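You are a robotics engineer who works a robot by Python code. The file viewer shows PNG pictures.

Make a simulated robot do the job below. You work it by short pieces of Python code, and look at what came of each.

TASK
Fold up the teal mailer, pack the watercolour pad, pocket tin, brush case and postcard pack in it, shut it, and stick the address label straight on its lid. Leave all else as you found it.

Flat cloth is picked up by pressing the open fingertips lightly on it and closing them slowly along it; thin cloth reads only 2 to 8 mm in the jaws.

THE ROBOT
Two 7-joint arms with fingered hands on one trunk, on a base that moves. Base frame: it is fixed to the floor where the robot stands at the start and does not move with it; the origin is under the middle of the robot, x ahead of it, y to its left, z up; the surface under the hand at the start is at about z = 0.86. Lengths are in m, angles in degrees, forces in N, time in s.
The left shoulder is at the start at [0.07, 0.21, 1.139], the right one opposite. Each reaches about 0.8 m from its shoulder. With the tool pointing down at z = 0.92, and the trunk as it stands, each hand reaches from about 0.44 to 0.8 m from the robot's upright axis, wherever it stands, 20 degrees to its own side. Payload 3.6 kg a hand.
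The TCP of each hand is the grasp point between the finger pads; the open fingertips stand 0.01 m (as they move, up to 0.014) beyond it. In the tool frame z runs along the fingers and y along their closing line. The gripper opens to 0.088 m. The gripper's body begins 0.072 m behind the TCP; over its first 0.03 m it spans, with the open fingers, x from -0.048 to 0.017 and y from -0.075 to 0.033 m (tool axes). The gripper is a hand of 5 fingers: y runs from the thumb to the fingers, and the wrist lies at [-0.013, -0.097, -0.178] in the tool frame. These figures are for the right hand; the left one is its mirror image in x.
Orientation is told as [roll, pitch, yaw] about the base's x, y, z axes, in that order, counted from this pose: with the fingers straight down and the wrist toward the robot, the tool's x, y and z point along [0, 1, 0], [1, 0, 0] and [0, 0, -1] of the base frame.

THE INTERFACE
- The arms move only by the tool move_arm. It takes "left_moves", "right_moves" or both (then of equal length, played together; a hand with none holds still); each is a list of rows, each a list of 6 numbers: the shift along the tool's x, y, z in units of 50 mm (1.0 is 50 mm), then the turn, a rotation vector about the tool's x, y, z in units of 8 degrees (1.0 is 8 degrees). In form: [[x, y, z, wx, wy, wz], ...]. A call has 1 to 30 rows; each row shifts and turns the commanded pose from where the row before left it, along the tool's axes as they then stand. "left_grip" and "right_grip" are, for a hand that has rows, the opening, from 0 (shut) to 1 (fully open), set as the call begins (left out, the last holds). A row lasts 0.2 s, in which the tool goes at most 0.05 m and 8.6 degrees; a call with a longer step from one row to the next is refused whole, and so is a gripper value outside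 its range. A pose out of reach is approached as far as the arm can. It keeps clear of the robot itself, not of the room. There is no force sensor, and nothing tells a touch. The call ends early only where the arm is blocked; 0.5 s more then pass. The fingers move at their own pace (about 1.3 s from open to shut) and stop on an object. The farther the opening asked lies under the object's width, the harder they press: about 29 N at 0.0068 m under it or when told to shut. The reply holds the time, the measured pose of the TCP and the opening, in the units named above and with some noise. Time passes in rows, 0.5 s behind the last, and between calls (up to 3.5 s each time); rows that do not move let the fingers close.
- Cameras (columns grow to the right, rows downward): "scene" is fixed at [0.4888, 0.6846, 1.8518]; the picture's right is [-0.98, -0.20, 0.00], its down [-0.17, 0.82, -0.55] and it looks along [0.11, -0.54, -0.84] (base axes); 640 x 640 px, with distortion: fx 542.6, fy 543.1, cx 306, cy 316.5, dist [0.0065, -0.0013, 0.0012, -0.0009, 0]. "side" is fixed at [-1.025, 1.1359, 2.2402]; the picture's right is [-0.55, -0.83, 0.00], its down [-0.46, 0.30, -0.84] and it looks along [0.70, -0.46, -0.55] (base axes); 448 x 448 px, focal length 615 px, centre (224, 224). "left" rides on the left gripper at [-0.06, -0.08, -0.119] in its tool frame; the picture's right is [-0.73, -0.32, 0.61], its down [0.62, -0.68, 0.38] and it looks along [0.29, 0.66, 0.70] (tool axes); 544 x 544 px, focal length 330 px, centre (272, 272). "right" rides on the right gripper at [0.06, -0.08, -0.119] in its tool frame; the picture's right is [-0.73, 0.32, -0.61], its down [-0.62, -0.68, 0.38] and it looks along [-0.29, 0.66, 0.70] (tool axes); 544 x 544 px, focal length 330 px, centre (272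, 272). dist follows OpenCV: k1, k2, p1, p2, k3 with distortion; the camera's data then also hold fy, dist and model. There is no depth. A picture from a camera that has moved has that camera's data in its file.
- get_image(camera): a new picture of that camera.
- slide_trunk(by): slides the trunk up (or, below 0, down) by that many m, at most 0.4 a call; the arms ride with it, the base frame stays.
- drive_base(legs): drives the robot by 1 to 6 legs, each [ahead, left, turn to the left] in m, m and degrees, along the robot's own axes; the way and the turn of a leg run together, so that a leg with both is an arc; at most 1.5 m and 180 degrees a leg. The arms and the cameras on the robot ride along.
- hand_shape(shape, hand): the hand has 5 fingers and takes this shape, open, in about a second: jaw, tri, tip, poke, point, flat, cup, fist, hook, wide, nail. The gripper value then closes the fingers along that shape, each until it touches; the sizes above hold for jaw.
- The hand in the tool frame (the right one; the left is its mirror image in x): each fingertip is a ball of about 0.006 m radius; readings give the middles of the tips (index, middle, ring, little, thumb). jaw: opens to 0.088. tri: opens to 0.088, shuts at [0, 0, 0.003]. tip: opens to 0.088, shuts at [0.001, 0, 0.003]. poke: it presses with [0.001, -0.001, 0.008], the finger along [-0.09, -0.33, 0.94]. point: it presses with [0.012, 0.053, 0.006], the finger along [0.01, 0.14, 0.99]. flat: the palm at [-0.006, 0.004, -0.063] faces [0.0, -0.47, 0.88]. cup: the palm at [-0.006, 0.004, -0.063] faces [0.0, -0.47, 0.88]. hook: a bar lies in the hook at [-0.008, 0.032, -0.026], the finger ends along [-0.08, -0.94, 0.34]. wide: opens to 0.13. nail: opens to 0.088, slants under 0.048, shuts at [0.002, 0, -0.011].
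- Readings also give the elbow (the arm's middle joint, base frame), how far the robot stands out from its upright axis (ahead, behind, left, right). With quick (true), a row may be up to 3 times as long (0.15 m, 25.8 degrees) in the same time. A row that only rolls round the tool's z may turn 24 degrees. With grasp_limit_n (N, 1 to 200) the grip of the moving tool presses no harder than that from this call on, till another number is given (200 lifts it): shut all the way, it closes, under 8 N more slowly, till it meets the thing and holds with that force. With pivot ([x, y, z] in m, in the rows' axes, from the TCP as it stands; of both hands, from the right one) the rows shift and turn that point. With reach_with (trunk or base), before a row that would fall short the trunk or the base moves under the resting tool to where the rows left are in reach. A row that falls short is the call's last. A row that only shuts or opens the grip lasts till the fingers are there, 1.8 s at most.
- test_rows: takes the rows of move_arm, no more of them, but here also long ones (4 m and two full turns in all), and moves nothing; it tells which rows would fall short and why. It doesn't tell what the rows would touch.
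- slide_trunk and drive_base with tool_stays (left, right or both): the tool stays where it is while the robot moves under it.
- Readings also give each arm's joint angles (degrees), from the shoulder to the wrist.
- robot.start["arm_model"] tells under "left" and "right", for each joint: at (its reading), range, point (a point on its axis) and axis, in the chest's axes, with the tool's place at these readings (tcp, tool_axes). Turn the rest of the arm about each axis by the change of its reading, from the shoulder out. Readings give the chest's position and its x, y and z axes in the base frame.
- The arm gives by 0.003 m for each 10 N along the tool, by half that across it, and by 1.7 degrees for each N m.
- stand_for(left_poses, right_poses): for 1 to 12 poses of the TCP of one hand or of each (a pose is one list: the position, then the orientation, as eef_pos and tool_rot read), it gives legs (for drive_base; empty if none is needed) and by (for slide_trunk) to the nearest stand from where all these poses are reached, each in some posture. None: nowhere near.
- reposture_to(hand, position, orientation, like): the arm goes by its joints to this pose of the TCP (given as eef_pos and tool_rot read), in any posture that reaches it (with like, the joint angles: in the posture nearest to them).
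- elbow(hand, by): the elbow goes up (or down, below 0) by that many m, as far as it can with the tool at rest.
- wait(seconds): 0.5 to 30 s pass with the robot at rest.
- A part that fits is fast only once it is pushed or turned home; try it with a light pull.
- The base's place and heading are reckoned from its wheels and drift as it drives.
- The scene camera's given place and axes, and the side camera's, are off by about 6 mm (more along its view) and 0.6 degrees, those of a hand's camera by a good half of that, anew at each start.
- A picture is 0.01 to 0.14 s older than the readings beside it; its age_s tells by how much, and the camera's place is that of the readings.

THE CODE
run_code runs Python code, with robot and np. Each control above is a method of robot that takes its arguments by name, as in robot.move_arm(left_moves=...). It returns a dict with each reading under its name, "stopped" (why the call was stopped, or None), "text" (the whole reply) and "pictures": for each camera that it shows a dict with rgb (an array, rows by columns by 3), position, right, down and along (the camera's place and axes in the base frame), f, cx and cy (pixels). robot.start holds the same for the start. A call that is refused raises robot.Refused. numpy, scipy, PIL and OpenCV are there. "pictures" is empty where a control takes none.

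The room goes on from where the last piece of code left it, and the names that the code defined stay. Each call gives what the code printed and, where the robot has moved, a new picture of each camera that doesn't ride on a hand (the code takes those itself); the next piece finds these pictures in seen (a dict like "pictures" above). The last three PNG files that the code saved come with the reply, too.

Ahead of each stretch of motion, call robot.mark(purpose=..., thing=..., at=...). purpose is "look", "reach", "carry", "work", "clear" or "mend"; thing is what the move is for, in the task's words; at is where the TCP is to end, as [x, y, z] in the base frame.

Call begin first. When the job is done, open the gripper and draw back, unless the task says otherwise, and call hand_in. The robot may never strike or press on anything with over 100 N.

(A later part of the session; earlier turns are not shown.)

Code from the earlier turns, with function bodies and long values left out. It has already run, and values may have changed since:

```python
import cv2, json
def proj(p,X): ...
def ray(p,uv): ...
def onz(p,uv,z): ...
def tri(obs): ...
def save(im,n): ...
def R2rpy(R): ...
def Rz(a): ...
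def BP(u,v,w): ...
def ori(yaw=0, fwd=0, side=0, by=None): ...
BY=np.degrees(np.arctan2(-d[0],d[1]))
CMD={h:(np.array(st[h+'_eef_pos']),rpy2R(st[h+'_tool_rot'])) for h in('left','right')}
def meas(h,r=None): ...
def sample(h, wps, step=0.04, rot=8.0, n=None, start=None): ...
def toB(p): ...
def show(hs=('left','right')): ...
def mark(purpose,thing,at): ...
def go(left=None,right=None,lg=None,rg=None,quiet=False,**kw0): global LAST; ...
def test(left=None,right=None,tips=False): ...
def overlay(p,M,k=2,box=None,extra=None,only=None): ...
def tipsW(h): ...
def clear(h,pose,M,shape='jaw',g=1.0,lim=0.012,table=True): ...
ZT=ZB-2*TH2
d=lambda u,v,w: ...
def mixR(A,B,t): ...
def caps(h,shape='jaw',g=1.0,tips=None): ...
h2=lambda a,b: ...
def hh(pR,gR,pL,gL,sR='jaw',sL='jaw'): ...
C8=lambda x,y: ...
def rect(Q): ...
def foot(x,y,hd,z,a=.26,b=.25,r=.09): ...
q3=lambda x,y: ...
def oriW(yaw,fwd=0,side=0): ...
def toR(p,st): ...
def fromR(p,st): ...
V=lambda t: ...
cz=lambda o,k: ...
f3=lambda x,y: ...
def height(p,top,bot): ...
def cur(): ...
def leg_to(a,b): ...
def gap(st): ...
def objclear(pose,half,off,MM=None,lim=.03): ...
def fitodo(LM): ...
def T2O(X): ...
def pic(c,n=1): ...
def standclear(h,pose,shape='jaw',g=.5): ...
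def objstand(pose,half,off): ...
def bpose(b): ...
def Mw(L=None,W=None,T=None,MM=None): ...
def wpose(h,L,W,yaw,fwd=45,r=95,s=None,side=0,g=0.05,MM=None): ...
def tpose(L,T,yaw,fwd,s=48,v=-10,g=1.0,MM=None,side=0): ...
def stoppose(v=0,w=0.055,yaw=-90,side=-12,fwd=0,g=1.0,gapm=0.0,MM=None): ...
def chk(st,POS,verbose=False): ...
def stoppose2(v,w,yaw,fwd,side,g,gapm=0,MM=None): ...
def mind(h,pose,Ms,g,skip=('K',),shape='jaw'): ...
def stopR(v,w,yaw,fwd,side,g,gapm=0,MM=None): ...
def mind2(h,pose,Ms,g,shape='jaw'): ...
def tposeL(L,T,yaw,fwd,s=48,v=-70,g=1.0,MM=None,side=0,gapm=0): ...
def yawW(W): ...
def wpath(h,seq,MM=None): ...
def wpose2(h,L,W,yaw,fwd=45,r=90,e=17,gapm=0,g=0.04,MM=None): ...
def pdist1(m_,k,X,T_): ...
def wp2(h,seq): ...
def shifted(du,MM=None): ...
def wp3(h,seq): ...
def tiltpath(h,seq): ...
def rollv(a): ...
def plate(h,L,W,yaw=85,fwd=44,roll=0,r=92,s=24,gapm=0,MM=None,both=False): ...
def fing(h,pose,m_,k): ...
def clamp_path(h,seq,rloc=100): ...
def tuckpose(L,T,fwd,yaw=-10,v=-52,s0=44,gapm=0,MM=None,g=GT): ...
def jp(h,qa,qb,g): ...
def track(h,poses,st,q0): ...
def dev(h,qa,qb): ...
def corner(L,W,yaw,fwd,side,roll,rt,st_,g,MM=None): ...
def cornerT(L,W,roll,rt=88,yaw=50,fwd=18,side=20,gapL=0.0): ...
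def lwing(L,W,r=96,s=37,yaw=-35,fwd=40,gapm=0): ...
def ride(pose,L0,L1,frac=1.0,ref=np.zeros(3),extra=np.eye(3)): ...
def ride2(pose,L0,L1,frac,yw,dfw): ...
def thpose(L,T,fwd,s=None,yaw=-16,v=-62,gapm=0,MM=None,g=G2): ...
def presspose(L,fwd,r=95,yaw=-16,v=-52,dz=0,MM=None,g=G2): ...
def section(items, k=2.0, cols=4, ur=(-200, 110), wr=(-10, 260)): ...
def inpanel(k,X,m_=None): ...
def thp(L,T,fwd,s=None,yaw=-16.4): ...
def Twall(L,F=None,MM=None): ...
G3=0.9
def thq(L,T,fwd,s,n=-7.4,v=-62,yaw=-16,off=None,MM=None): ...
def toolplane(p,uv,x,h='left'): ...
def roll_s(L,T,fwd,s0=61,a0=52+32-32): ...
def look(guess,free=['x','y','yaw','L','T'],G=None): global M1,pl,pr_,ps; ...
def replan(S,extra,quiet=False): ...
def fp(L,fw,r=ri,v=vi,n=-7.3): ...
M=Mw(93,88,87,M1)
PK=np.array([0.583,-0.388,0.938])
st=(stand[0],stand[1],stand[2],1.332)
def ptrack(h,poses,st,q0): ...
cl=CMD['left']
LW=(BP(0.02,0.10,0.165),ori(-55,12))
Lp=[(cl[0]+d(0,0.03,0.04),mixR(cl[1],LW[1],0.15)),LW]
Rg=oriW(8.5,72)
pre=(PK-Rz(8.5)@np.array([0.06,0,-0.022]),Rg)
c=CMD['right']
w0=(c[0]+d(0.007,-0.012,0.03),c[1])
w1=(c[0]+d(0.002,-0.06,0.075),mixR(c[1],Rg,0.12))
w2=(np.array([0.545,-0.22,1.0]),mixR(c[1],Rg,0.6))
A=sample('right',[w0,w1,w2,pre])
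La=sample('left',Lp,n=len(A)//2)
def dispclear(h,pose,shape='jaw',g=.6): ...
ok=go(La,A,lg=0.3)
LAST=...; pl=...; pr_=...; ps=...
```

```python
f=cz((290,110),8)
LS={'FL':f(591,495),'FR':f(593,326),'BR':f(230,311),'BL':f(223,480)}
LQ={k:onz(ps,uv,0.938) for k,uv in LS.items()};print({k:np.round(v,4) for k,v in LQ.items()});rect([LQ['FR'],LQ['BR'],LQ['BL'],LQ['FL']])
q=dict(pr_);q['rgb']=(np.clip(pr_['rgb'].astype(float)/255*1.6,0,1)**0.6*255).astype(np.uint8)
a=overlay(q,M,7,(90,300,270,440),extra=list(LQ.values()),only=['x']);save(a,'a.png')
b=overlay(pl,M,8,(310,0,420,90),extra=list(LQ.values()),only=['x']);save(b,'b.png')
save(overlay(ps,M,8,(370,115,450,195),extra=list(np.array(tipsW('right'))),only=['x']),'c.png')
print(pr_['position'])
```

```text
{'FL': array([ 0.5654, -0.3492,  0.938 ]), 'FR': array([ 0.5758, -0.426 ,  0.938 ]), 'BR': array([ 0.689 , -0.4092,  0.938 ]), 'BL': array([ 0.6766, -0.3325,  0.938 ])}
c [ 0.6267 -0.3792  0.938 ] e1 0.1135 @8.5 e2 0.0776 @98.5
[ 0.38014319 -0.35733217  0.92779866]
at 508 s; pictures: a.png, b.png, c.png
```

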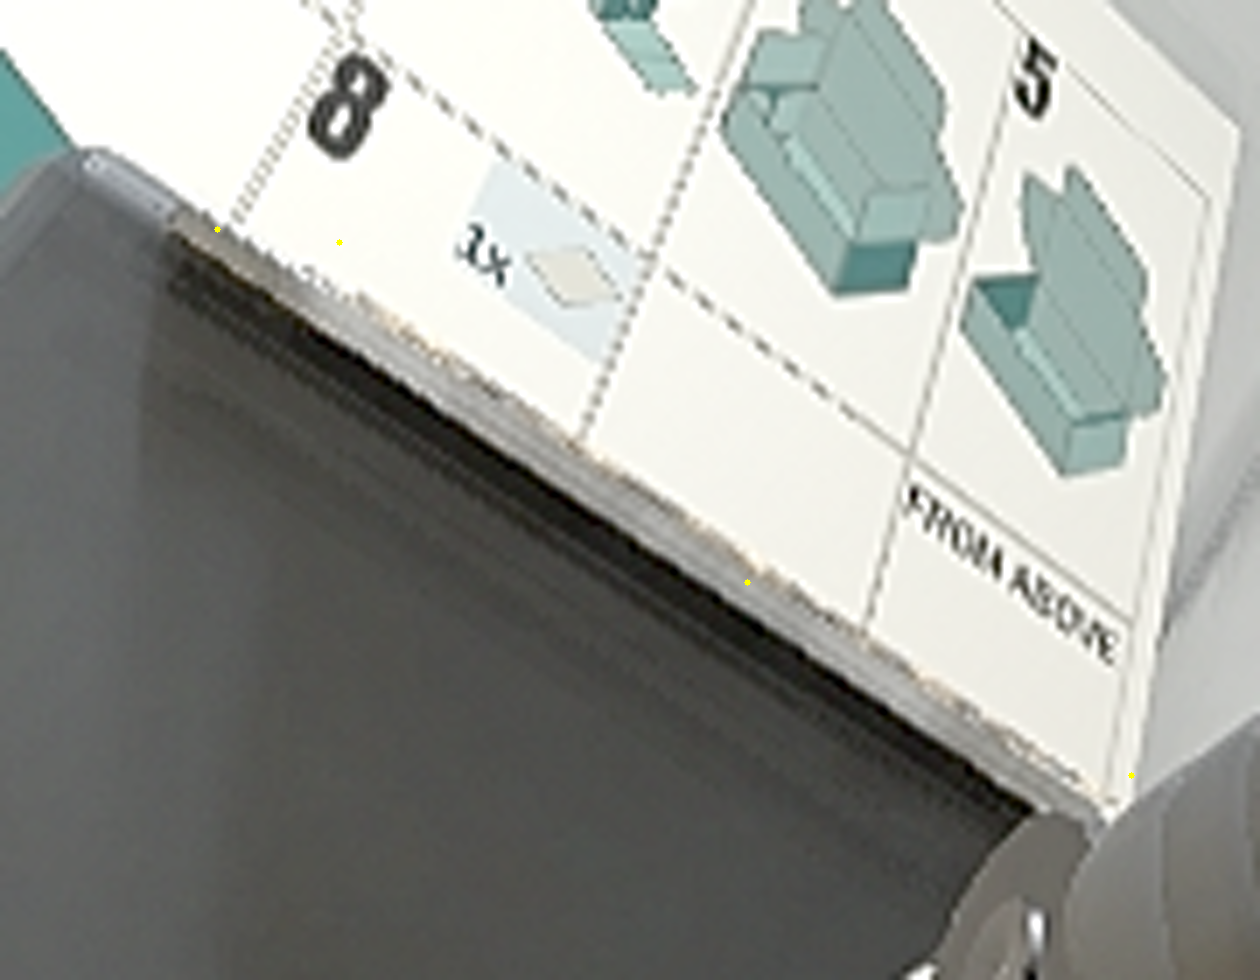

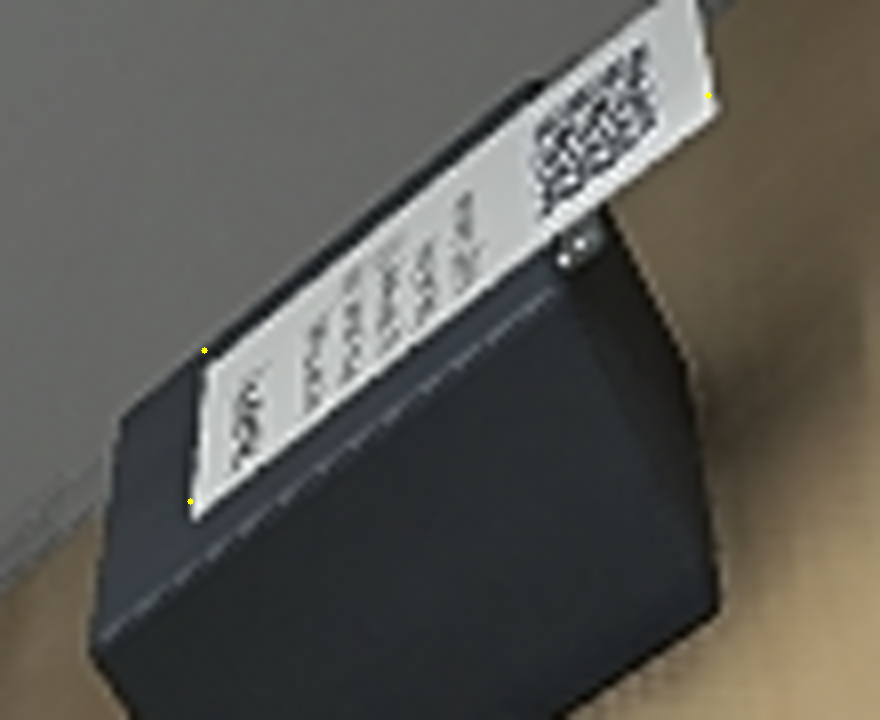

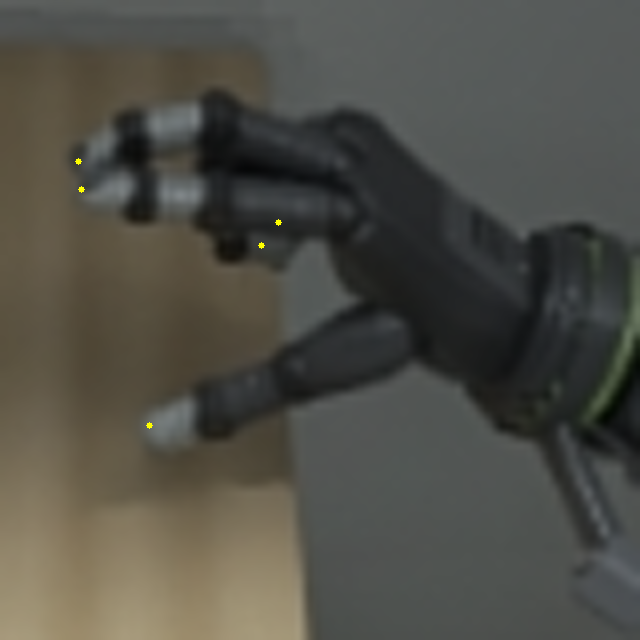

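```python
fr=cz((90,300),7);fl=cz((310,0),8);fs=cz((370,115),8)
TWr=np.array(tipsW('right'))
dpx=np.mean([proj(ps,TWr[4])-fs(165,430),proj(ps,TWr[0])-fs(102,192)],0);print('scene px offset',dpx)
FL,e=tri([(ps,LS['FL']+dpx),(pr_,fr(352,298)),(pl,fl(719,106))]);print(np.round(FL,4),e)
FR,e=tri([(ps,LS['FR']+dpx),(pr_,fr(1112,806))]);print(np.round(FR,4),e)
BL,e=tri([(ps,LS['BL']+dpx),(pl,fl(192,519))]);print(np.round(BL,4),e)
print(np.round(tri([(pr_,fr(352,298)),(pl,fl(719,106))])[0],4))
for k in LS: print(k,np.round(onz(ps,LS[k]+dpx,0.935),4))
```

```text
scene px offset [-2.23947511 -0.44366215]
[ 0.5683 -0.3527  0.9349] [array([1.1, 0.3]), array([0.1, 1.3]), array([-2.1,  0.9])]
[ 0.5818 -0.4283  0.9359] [array([-0.1,  0.2]), array([ 0.8, -0.3])]
[ 0.6828 -0.341   0.9315] [array([ 0.3, -0.2]), array([-0.3,  0.6])]
[ 0.5653 -0.3522  0.9349]
FL [ 0.5712 -0.353   0.935 ]
FR [ 0.5818 -0.4301  0.935 ]
BR [ 0.6955 -0.4133  0.935 ]
BL [ 0.6829 -0.3362  0.935 ]
at 508 s; pictures: none, as the robot has not moved
```

```python
eL=Rz(8.5)@np.array([1.,0,0]);E0=np.array([0.575,-0.391,0.9353])
PK=E0+eL*0.010;errR=meas('right')[0]-CMD['right'][0];print(errR)
tgt=PK-errR*0.6
A2=sample('right',[(tgt-eL*0.035+[0,0,0.002],Rg),(tgt,Rg)],step=0.016)
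print(len(A2),dispclear('right',A2[-1],g=.25))
if test(None,A2):
    mark('reach','address label',PK);go(None,A2,rg=0.25)
    print(np.round(meas('right')[0]-PK,4));print(np.round(np.array(LAST['right_fingertips'])*1000,1))
    ps=pic('scene',6);pr_=pic('right',3);pl=pic('left',2)
    save(cv2.resize(ps['rgb'][120:210,300:420],None,fx=8,fy=8,interpolation=cv2.INTER_CUBIC),'a.png')
    im=(np.clip(pr_['rgb'].astype(float)/255*1.5,0,1)**0.7*255).astype(np.uint8)
    save(cv2.resize(im,None,fx=2,fy=2,interpolation=cv2.INTER_CUBIC),'b.png')
    save(cv2.resize(pl['rgb'][0:90,310:430],None,fx=8,fy=8,interpolation=cv2.INTER_CUBIC),'c.png')
```

```text
[-0.00175905 -0.00143144  0.0025    ]
5 disp:middle 12 label:index 4 table:cam 14
right B [  56.5 -498.3   71.4] err mm [-1.3 -0.   1.3] deg [-0.3  0.1  0. ] w 0.0207 q [16, 23, 15, 36, -20, 61, 35]
t 510.8 chest [-0.0124, 0.0112, 1.333] stopped None
[-0.0003  0.0008 -0.0002]
[[  7.   15.8   3.2]
 [ -7.4  16.5   3.5]
 [-21.1  -6.2 -47.1]
 [-31.1  -6.8 -52.2]
 [  0.2 -16.6   2.7]]
at 511 s; pictures: scene, side, a.png, b.png, c.png
```

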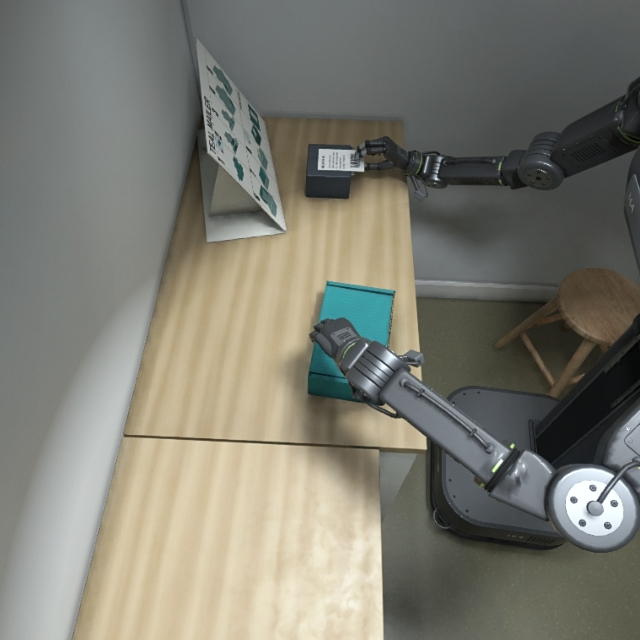

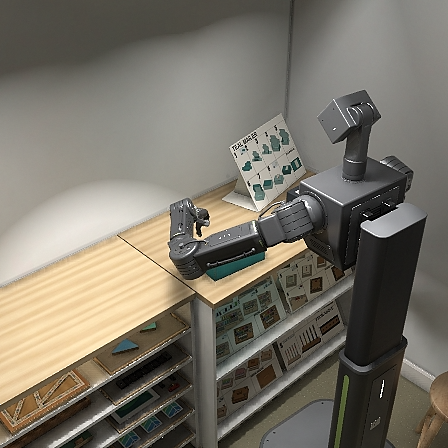

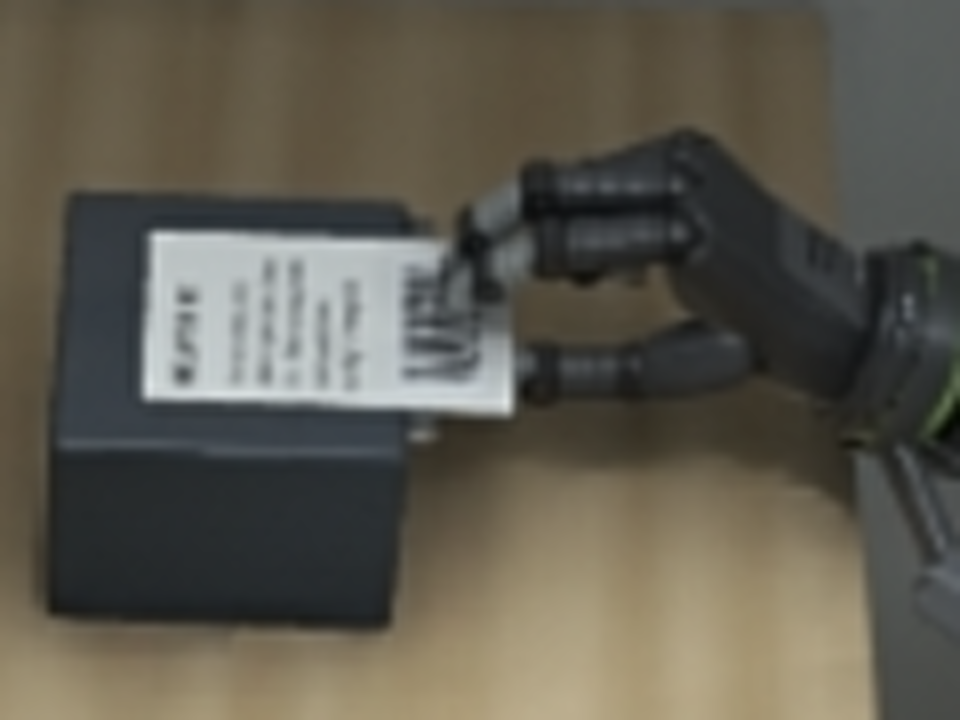

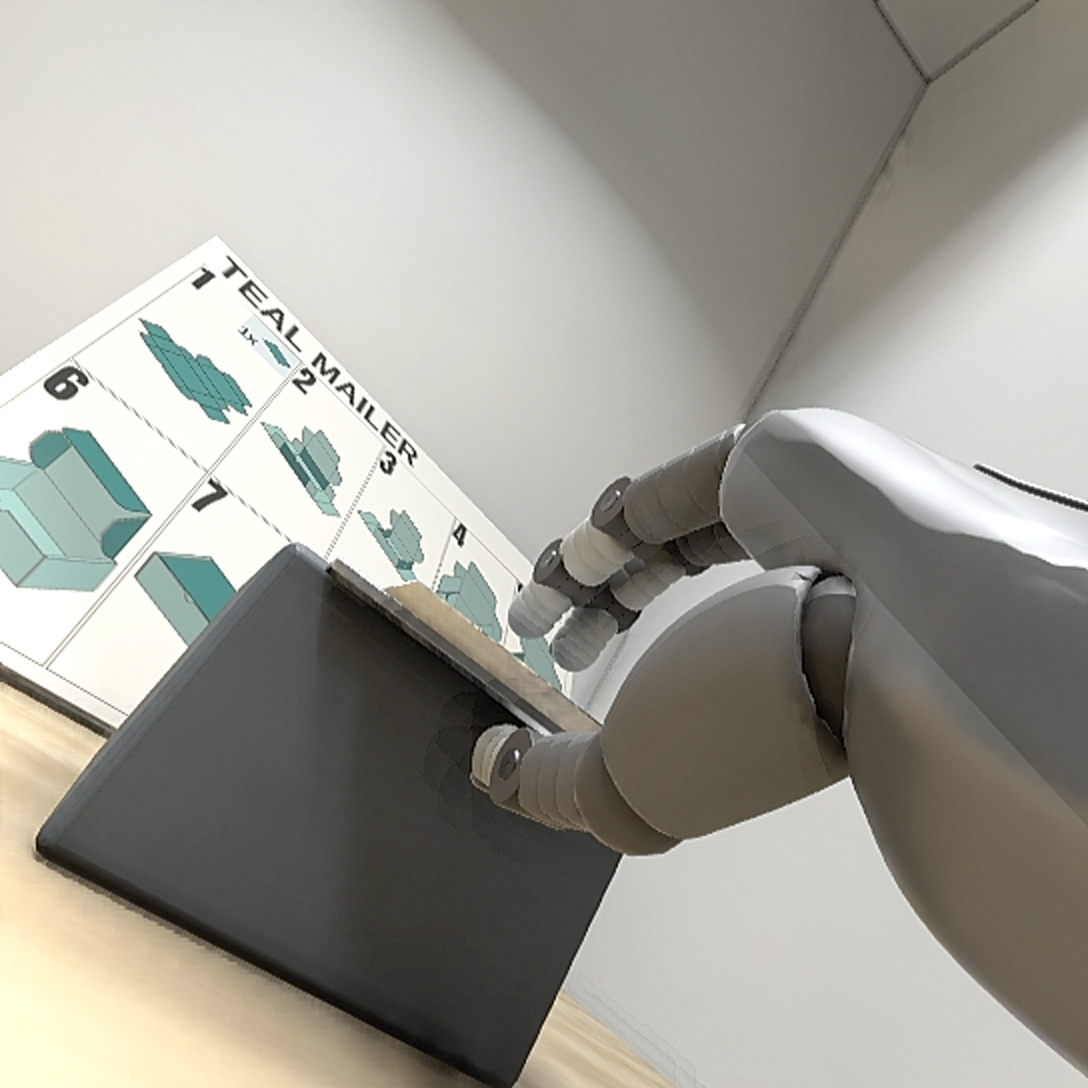

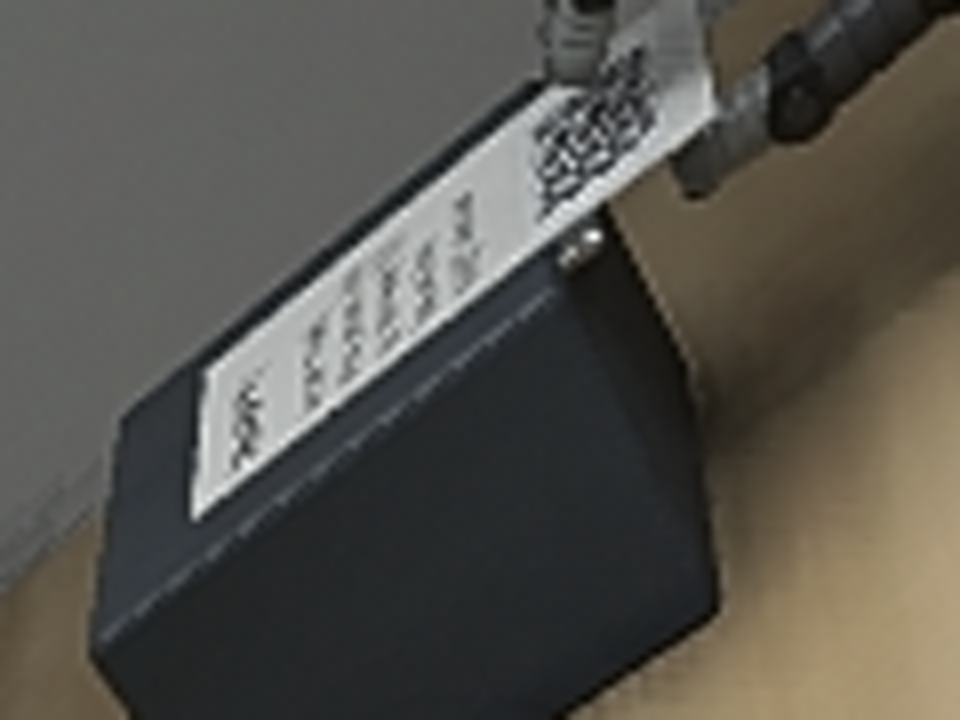

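```python
pm,Rm=meas('right')
for uv in [(418,583),(510,655),(598,726)]:
    o=np.array(pr_['position']);r=np.ravel(ray(pr_,h2(*uv)));t=((E0-o)@eL)/(r@eL);print(np.round(o+t*r-pm,4))
c=CMD['right']
mark('reach','address label',PK)
go(None,[c],rg=0.0,grasp_limit_n=6)
print(np.round(np.array(LAST['right_fingertips'])*1000,1))
def lookL():
    global ps,pr_,pl
    ps=pic('scene',4);pr_=pic('right',3);pl=pic('left',2)
    save(cv2.resize(ps['rgb'][120:210,300:420],None,fx=8,fy=8,interpolation=cv2.INTER_CUBIC),'a.png')
    im=(np.clip(pr_['rgb'].astype(float)/255*1.5,0,1)**0.7*255).astype(np.uint8)
    save(cv2.resize(im[220:440,120:400],None,fx=4,fy=4,interpolation=cv2.INTER_CUBIC),'b.png')
    save(cv2.resize(pl['rgb'][0:90,310:430],None,fx=8,fy=8,interpolation=cv2.INTER_CUBIC),'c.png')
lookL()
```

```text
[-0.0152  0.0354  0.0004]
[-0.0116  0.0114  0.0003]
[-0.0078 -0.0144 -0.0002]
right B [  57.  -498.    71.8] err mm [-0.8  0.3  1.7] deg [-0.3 -0.   0. ] w 0.0 q [16, 23, 15, 36, -20, 61, 35]
t 512.2 chest [-0.0113, 0.0101, 1.3326] stopped None
[[  6.5   5.9   3.5]
 [ -7.7   6.3   3.5]
 [-21.   -6.4 -48.8]
 [-29.8  -7.9 -53. ]
 [  0.2  -3.9   1.5]]
at 512 s; pictures: scene, side, a.png, b.png, c.png
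```

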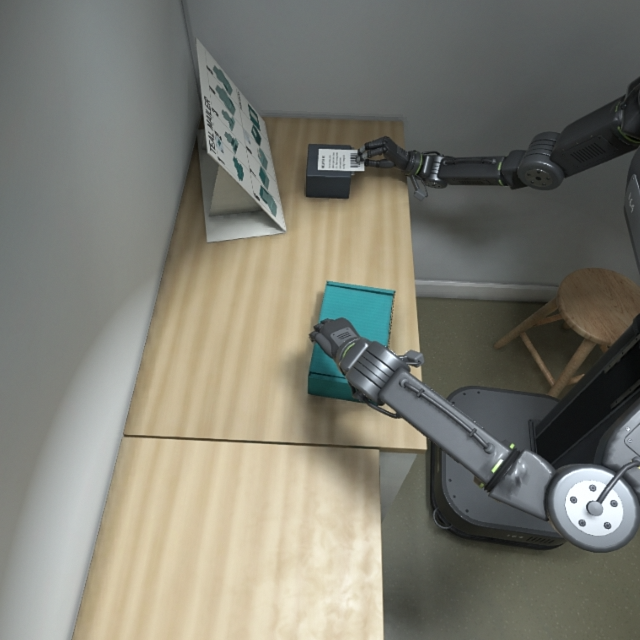

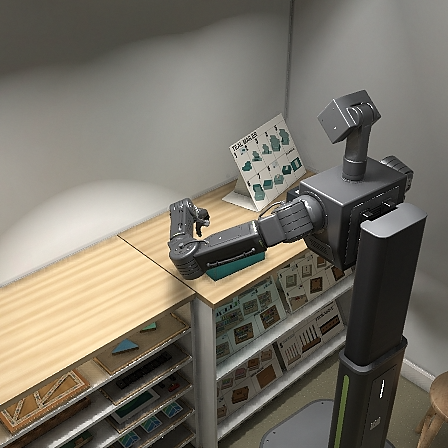

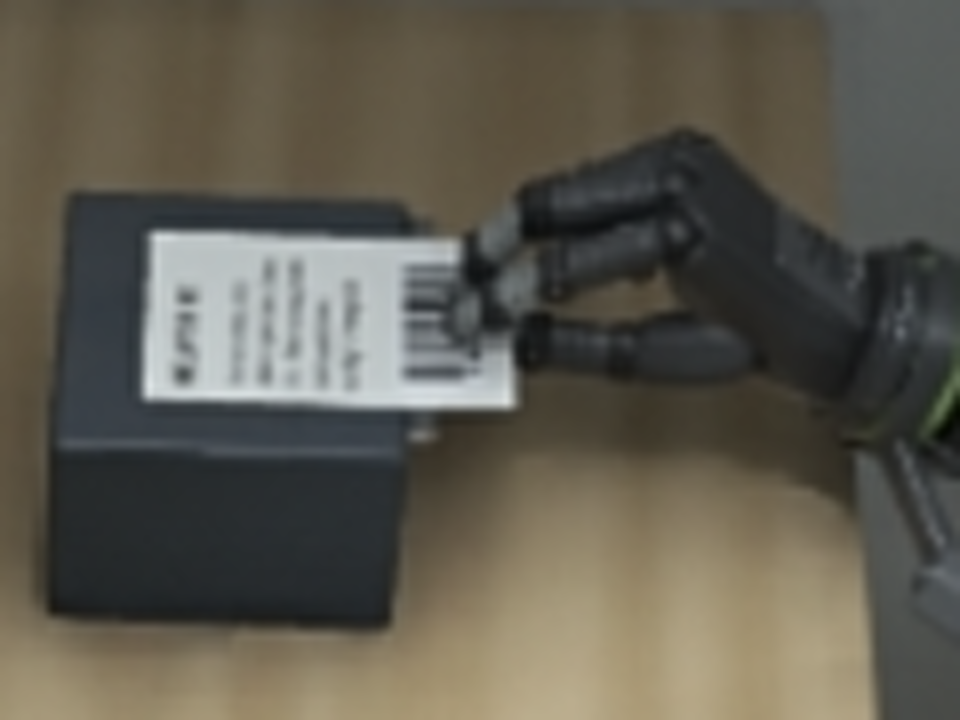

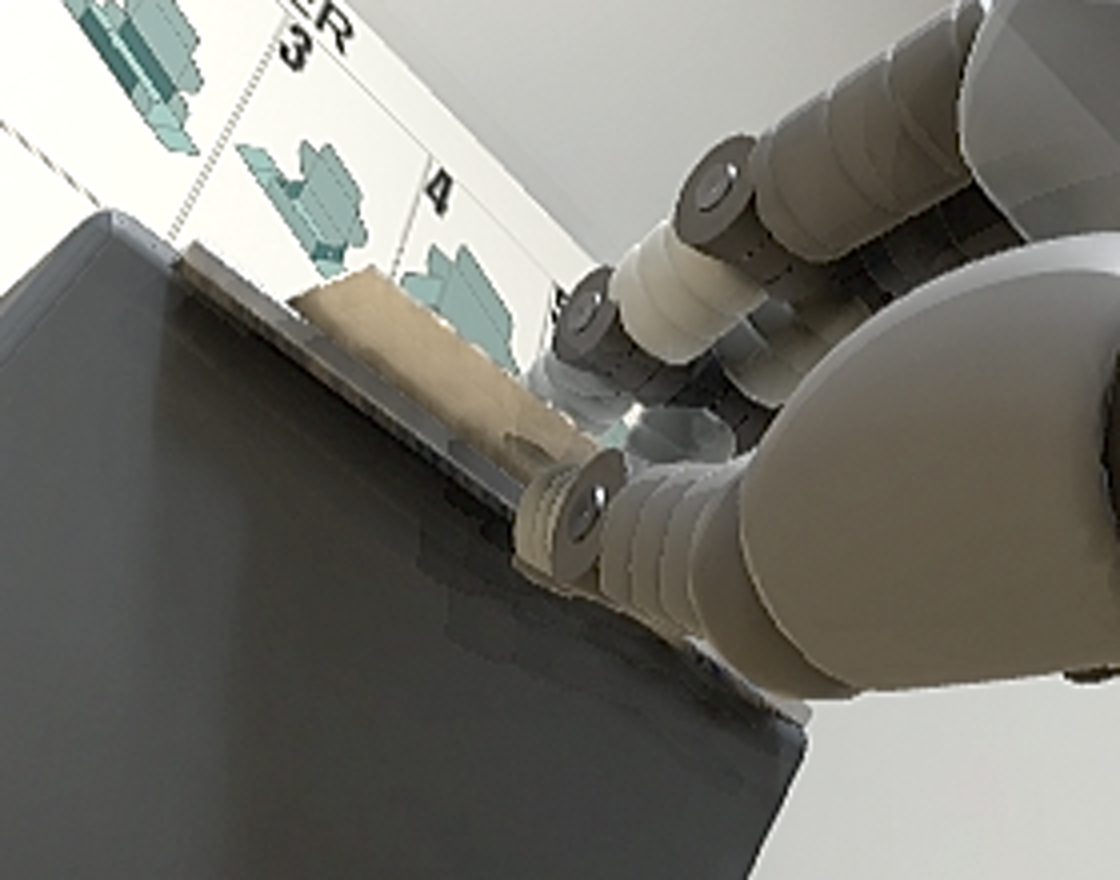

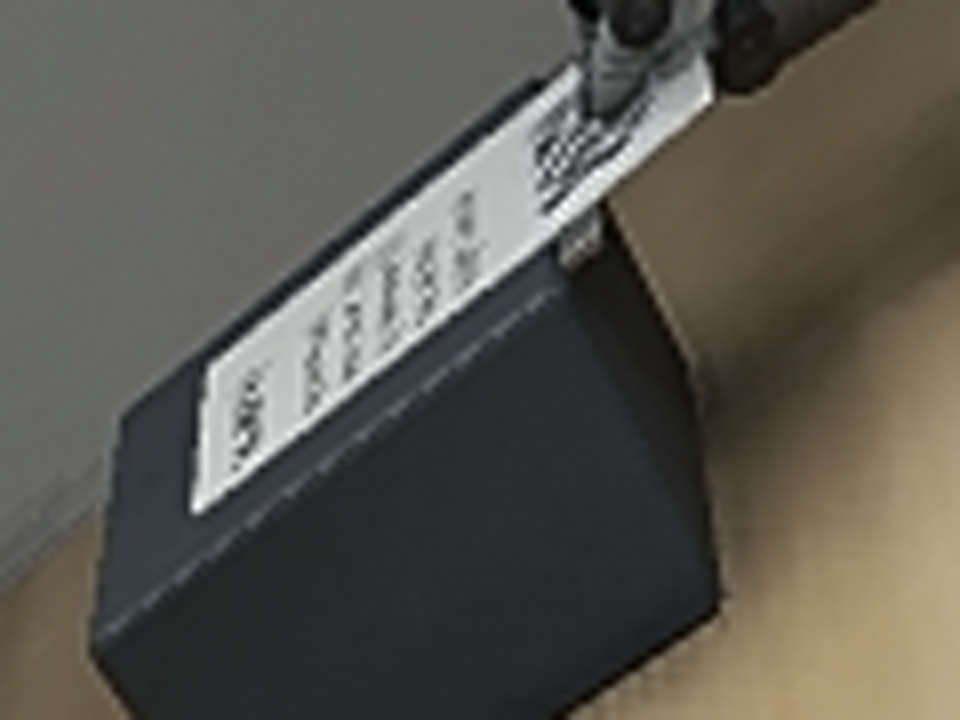

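```python
c=CMD['right']
A3=[(c[0]+[0,0,0.006],c[1]),(c[0]+[0,0,0.014]-eL*0.001,c[1]),(c[0]+[0,0,0.024]-eL*0.003,c[1])]
if test(None,A3):
    mark('carry','address label',BP(-0.04,-0.021,0.092));go(None,A3);print(np.round(np.array(LAST['right_fingertips'])*1000,1));lookL()
```

```text
right B [  53.6 -497.4   95.9] err mm [-1.3  1.2  1.8] deg [-0.3  0.1  0. ] w 0.0 q [10, 23, 15, 50, -20, 53, 38]
t 513.5 chest [-0.0115, 0.01, 1.3326] stopped None
[[  6.5   5.9   3.5]
 [ -7.7   6.3   3.5]
 [-21.   -5.1 -55.8]
 [-31.   -4.1 -59.3]
 [  0.2  -3.7   2.8]]
at 513 s; pictures: scene, side, a.png, b.png, c.png
```

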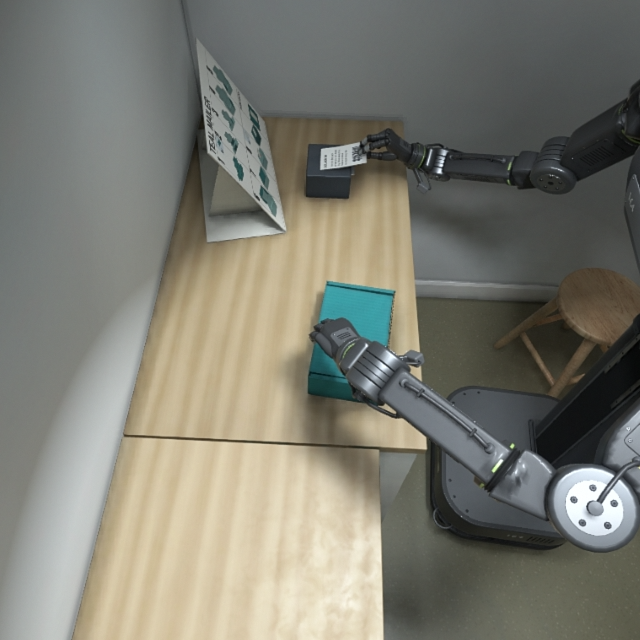

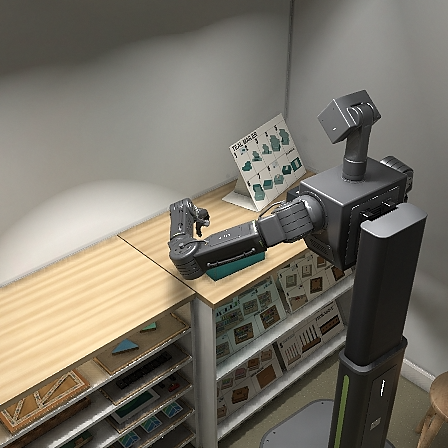

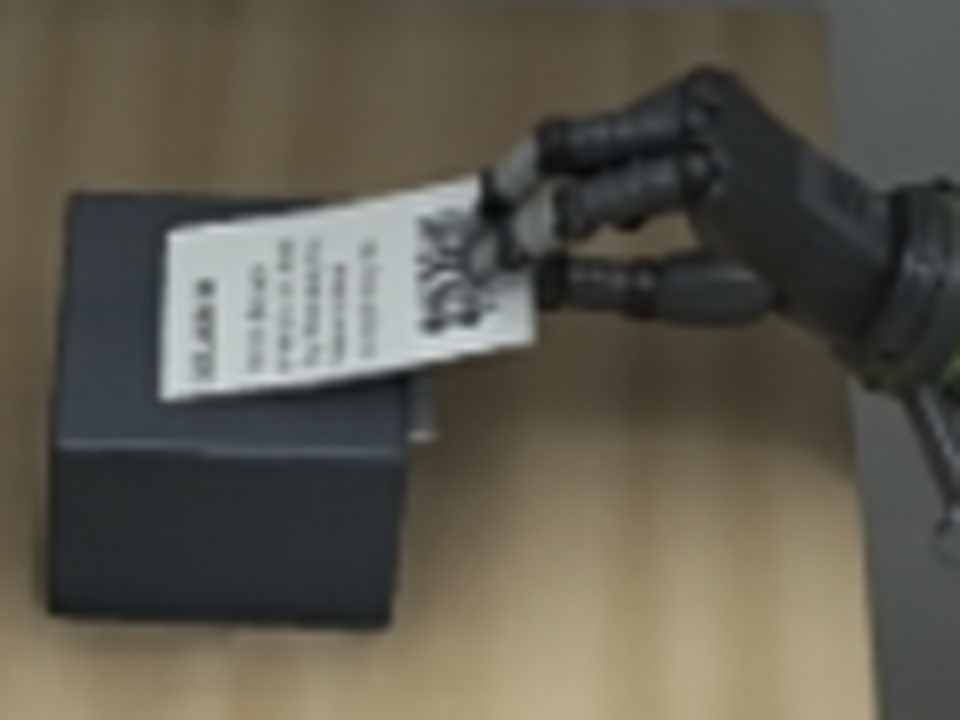

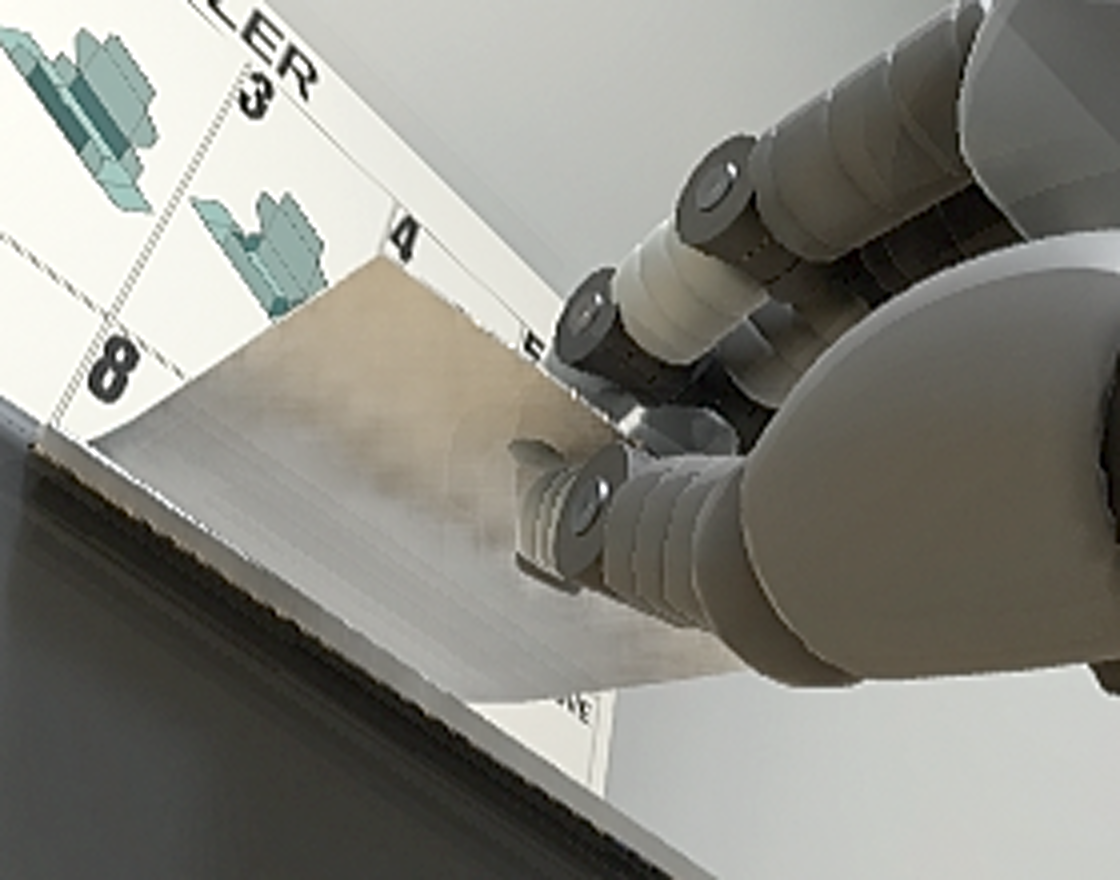

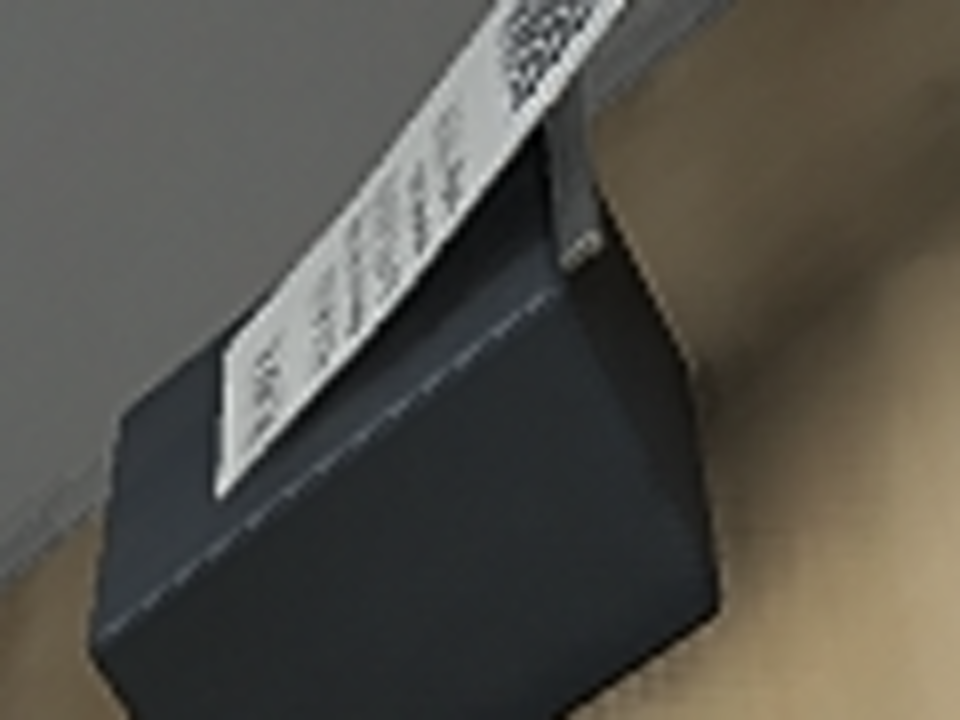

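```python
c=CMD['right']
def carry(fw=72,yaw=0,w=0.155,u=-0.045):
    hov=(BP(u,-0.021,w),ori(yaw,fw))
    P_=sample('right',[(c[0]+[0,0,0.03]-eL*0.008,c[1]),(c[0]+[0,0.03,0.062]-eL*0.03,c[1]),hov],step=0.035)
    dn=sample('right',[(BP(u,-0.021,0.092),ori(yaw,fw))],start=hov,step=0.02)
    return P_,dn
for fw in (72,78):
    P_,dn=carry(fw);print(len(P_),test(None,P_),test(None,P_+dn))
o=ptrack('right',P_+dn,st,LAST['right_joint angles']);print(o[::3],o[-1])
print(LAST['right_elbow'] if 'right_elbow' in LAST else [k for k in LAST])
print(hh(P_[-1],0.0,CMD['left'],0.45),hh(dn[-1],0.0,CMD['left'],0.45))
print(robot.stand_for(right_poses=[list(dn[-1][0])+list(R2rpy(dn[-1][1]))])['text'][:600])
```

```text
16 True True
16 True True
[([4, 31, 2, 61, 3, 44, 31], 37, np.float64(0.0)), ([-8, 33, -5, 86, 31, 34, 3], 47, np.float64(0.0)), ([-8, 29, -18, 95, 52, 36, -28], 45, np.float64(0.0)), ([-6, 20, -28, 96, 57, 41, -46], 40, np.float64(0.0)), ([-2, 9, -39, 91, 57, 49, -58], 32, np.float64(0.0)), ([4, -3, -48, 77, 56, 59, -63], 20, np.float64(0.0)), ([5, -7, -45, 63, 48, 64, -52], 16, np.float64(0.1))] ([5, -8, -44, 58, 45, 66, -49], 15, np.float64(0.1))
[0.1537, -0.314, 1.0632]
index-index 105 index-index 124
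legs: []
by: -0.1
at 513 s; pictures: scene, side
```

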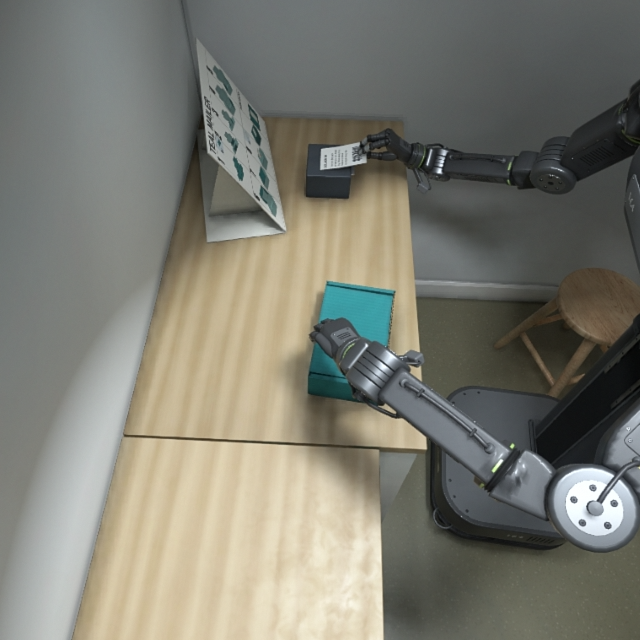

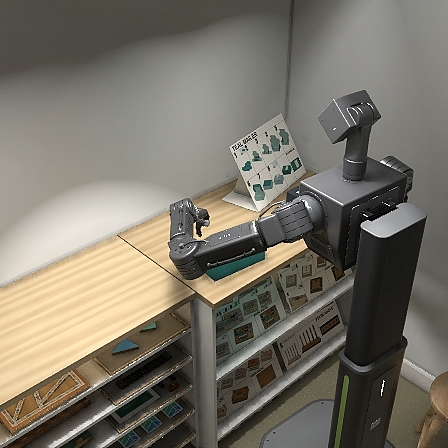

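```python
P_,dn=carry(76)
k=int(np.argmin([abs(q[0][1]+0.12) for q in P_]))+1
mark('carry','address label',dn[-1][0]);go(None,P_[:k])
ps=pic('scene',4);pr_=pic('right',3);pl=pic('left',2)
save(cv2.resize(ps['rgb'][170:320,300:450],None,fx=6,fy=6,interpolation=cv2.INTER_CUBIC),'a.png')
save(cv2.resize(np.hstack([pl['rgb'],pr_['rgb']]),None,fx=1.5,fy=1.5),'b.png');print(np.round(np.array(LAST['right_fingertips'])*1000,1))
```

```text
right B [ -16.6 -218.2  157.3] err mm [-2.7  1.   1.8] deg [-0.2  0.1 -0.1] w 0.0 q [-14, -9, 2, 99, -16, 27, 8]
t 516.8 chest [-0.013, 0.0124, 1.3328] stopped None
[[  7.8   5.9   2.9]
 [ -7.7   6.3   3.5]
 [-20.8  -4.3 -55. ]
 [-31.   -4.1 -59.3]
 [ -1.3  -2.7   2.6]]
at 517 s; pictures: scene, side, a.png, b.png
```

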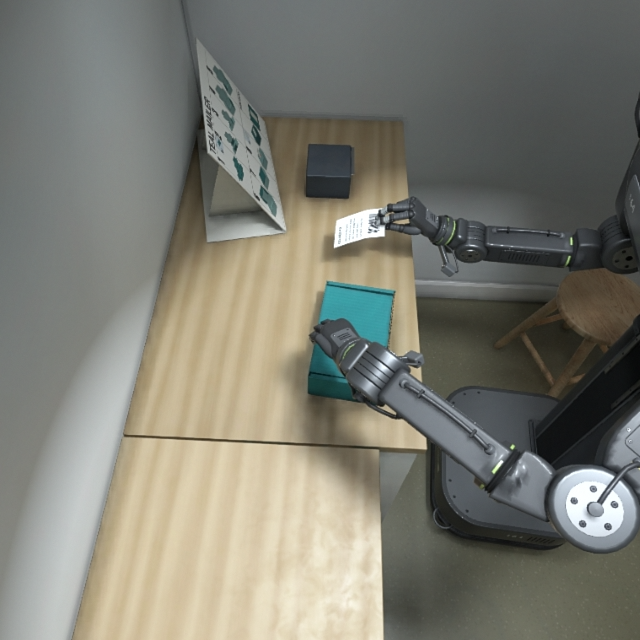

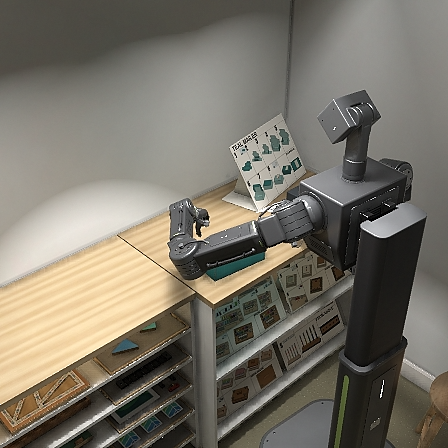

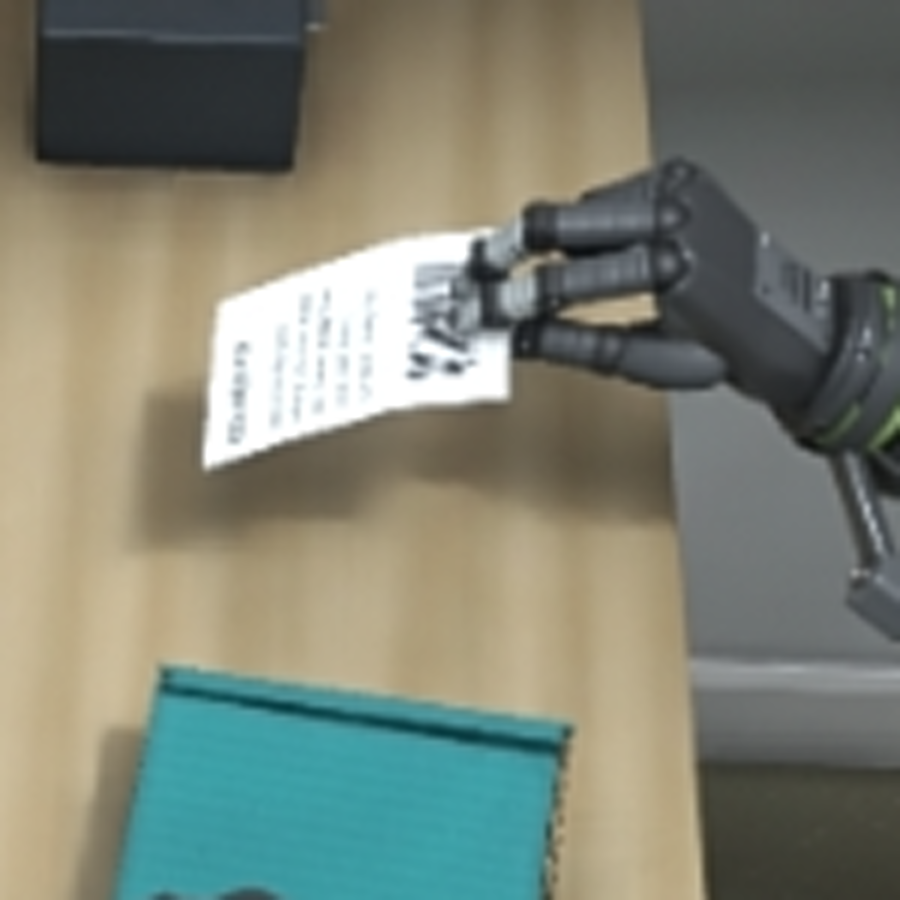

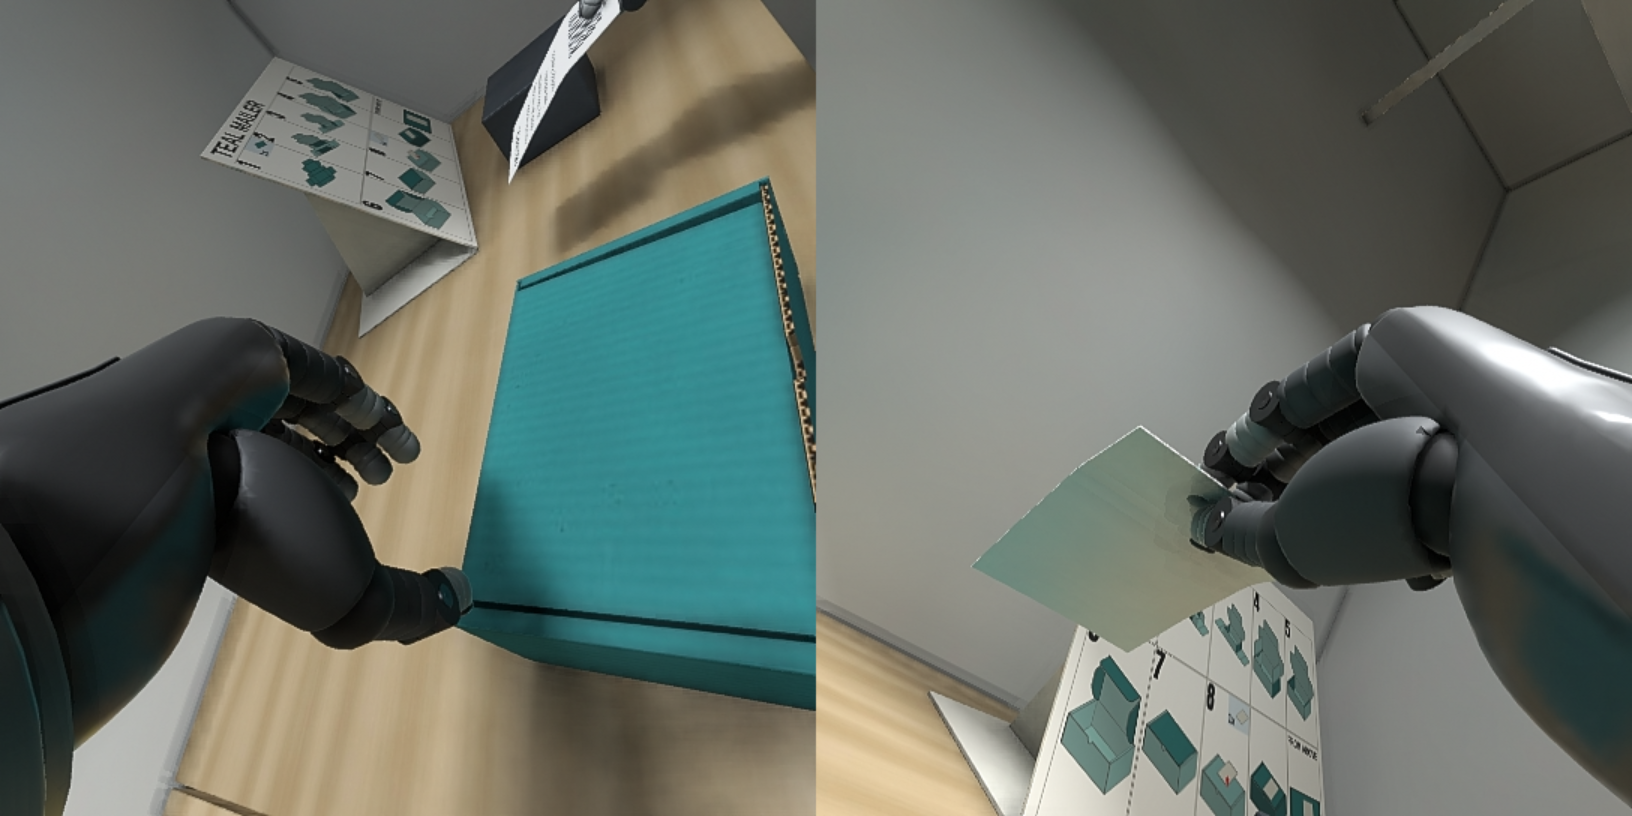

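```python
fs=cz((300,170),6);g15=lambda x,y:np.array([(x+.5)/1.5-.5,(y+.5)/1.5-.5]);gr=lambda x,y:g15(x-816,y)
dp=np.array([-1.5,-0.3])
C={}
C['BL'],e=tri([(ps,fs(204,471)+dp),(pr_,gr(972,567)),(pl,g15(510,184))]);print(e)
C['BR'],e=tri([(ps,fs(219,302)+dp),(pr_,gr(1130,652)),(pl,g15(514,126))]);print(e)
C['FL'],e=tri([(ps,fs(509,400)+dp),(pr_,gr(1140,426))]);print(e)
C['K1L'],e=tri([(ps,fs(392,410)+dp),(pr_,gr(1072,472)),(pl,g15(569,73))]);print(e)
pm,Rm=meas('right')
for k_,v_ in C.items(): print(k_,np.round(toB(v_)*1000,1),'rel',np.round((toB(v_)-toB(pm))*1000,1),'tool',np.round(Rm.T@(v_-pm)*1000,1))
print(np.round(R2rpy(Rm),1),BY)
save(overlay(ps,M,6,(300,170,450,320),extra=list(np.array(tipsW('right')))+list(C.values()),only=['L','F']),'a.png')
save(overlay(pl,Mw(93),2,only=['L','F','K','Br','Bl']),'b.png')
```

```text
[array([ 0.5, -0.1]), array([0.4, 0.2]), array([-0.9,  1.1])]
[array([0.2, 0. ]), array([ 0.7, -0.1]), array([-0.4,  0.6])]
[array([ 0.2, -0.3]), array([-1.9,  0.3])]
[array([1.2, 0.2]), array([2.7, 0. ]), array([-2.6,  3.2])]
BL [  72.3 -175.7  107.6] rel [ 88.9  42.5 -49.7] tool [ 37.8 -22.7 101.2]
BR [  79.4 -252.5  111.3] rel [ 96.  -34.3 -46.1] tool [-39.2 -18.7 103.1]
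FL [ -27.7 -181.9  159.1] rel [-11.1  36.3   1.8] tool [36.8 -0.6 -9.3]
K1L [   8.5 -179.7  147.6] rel [25.1 38.5 -9.8] tool [37.1 -1.8 28.8]
[ -1.  -74.1   5.3] 1.2059915694606256
at 517 s; pictures: a.png, b.png
```

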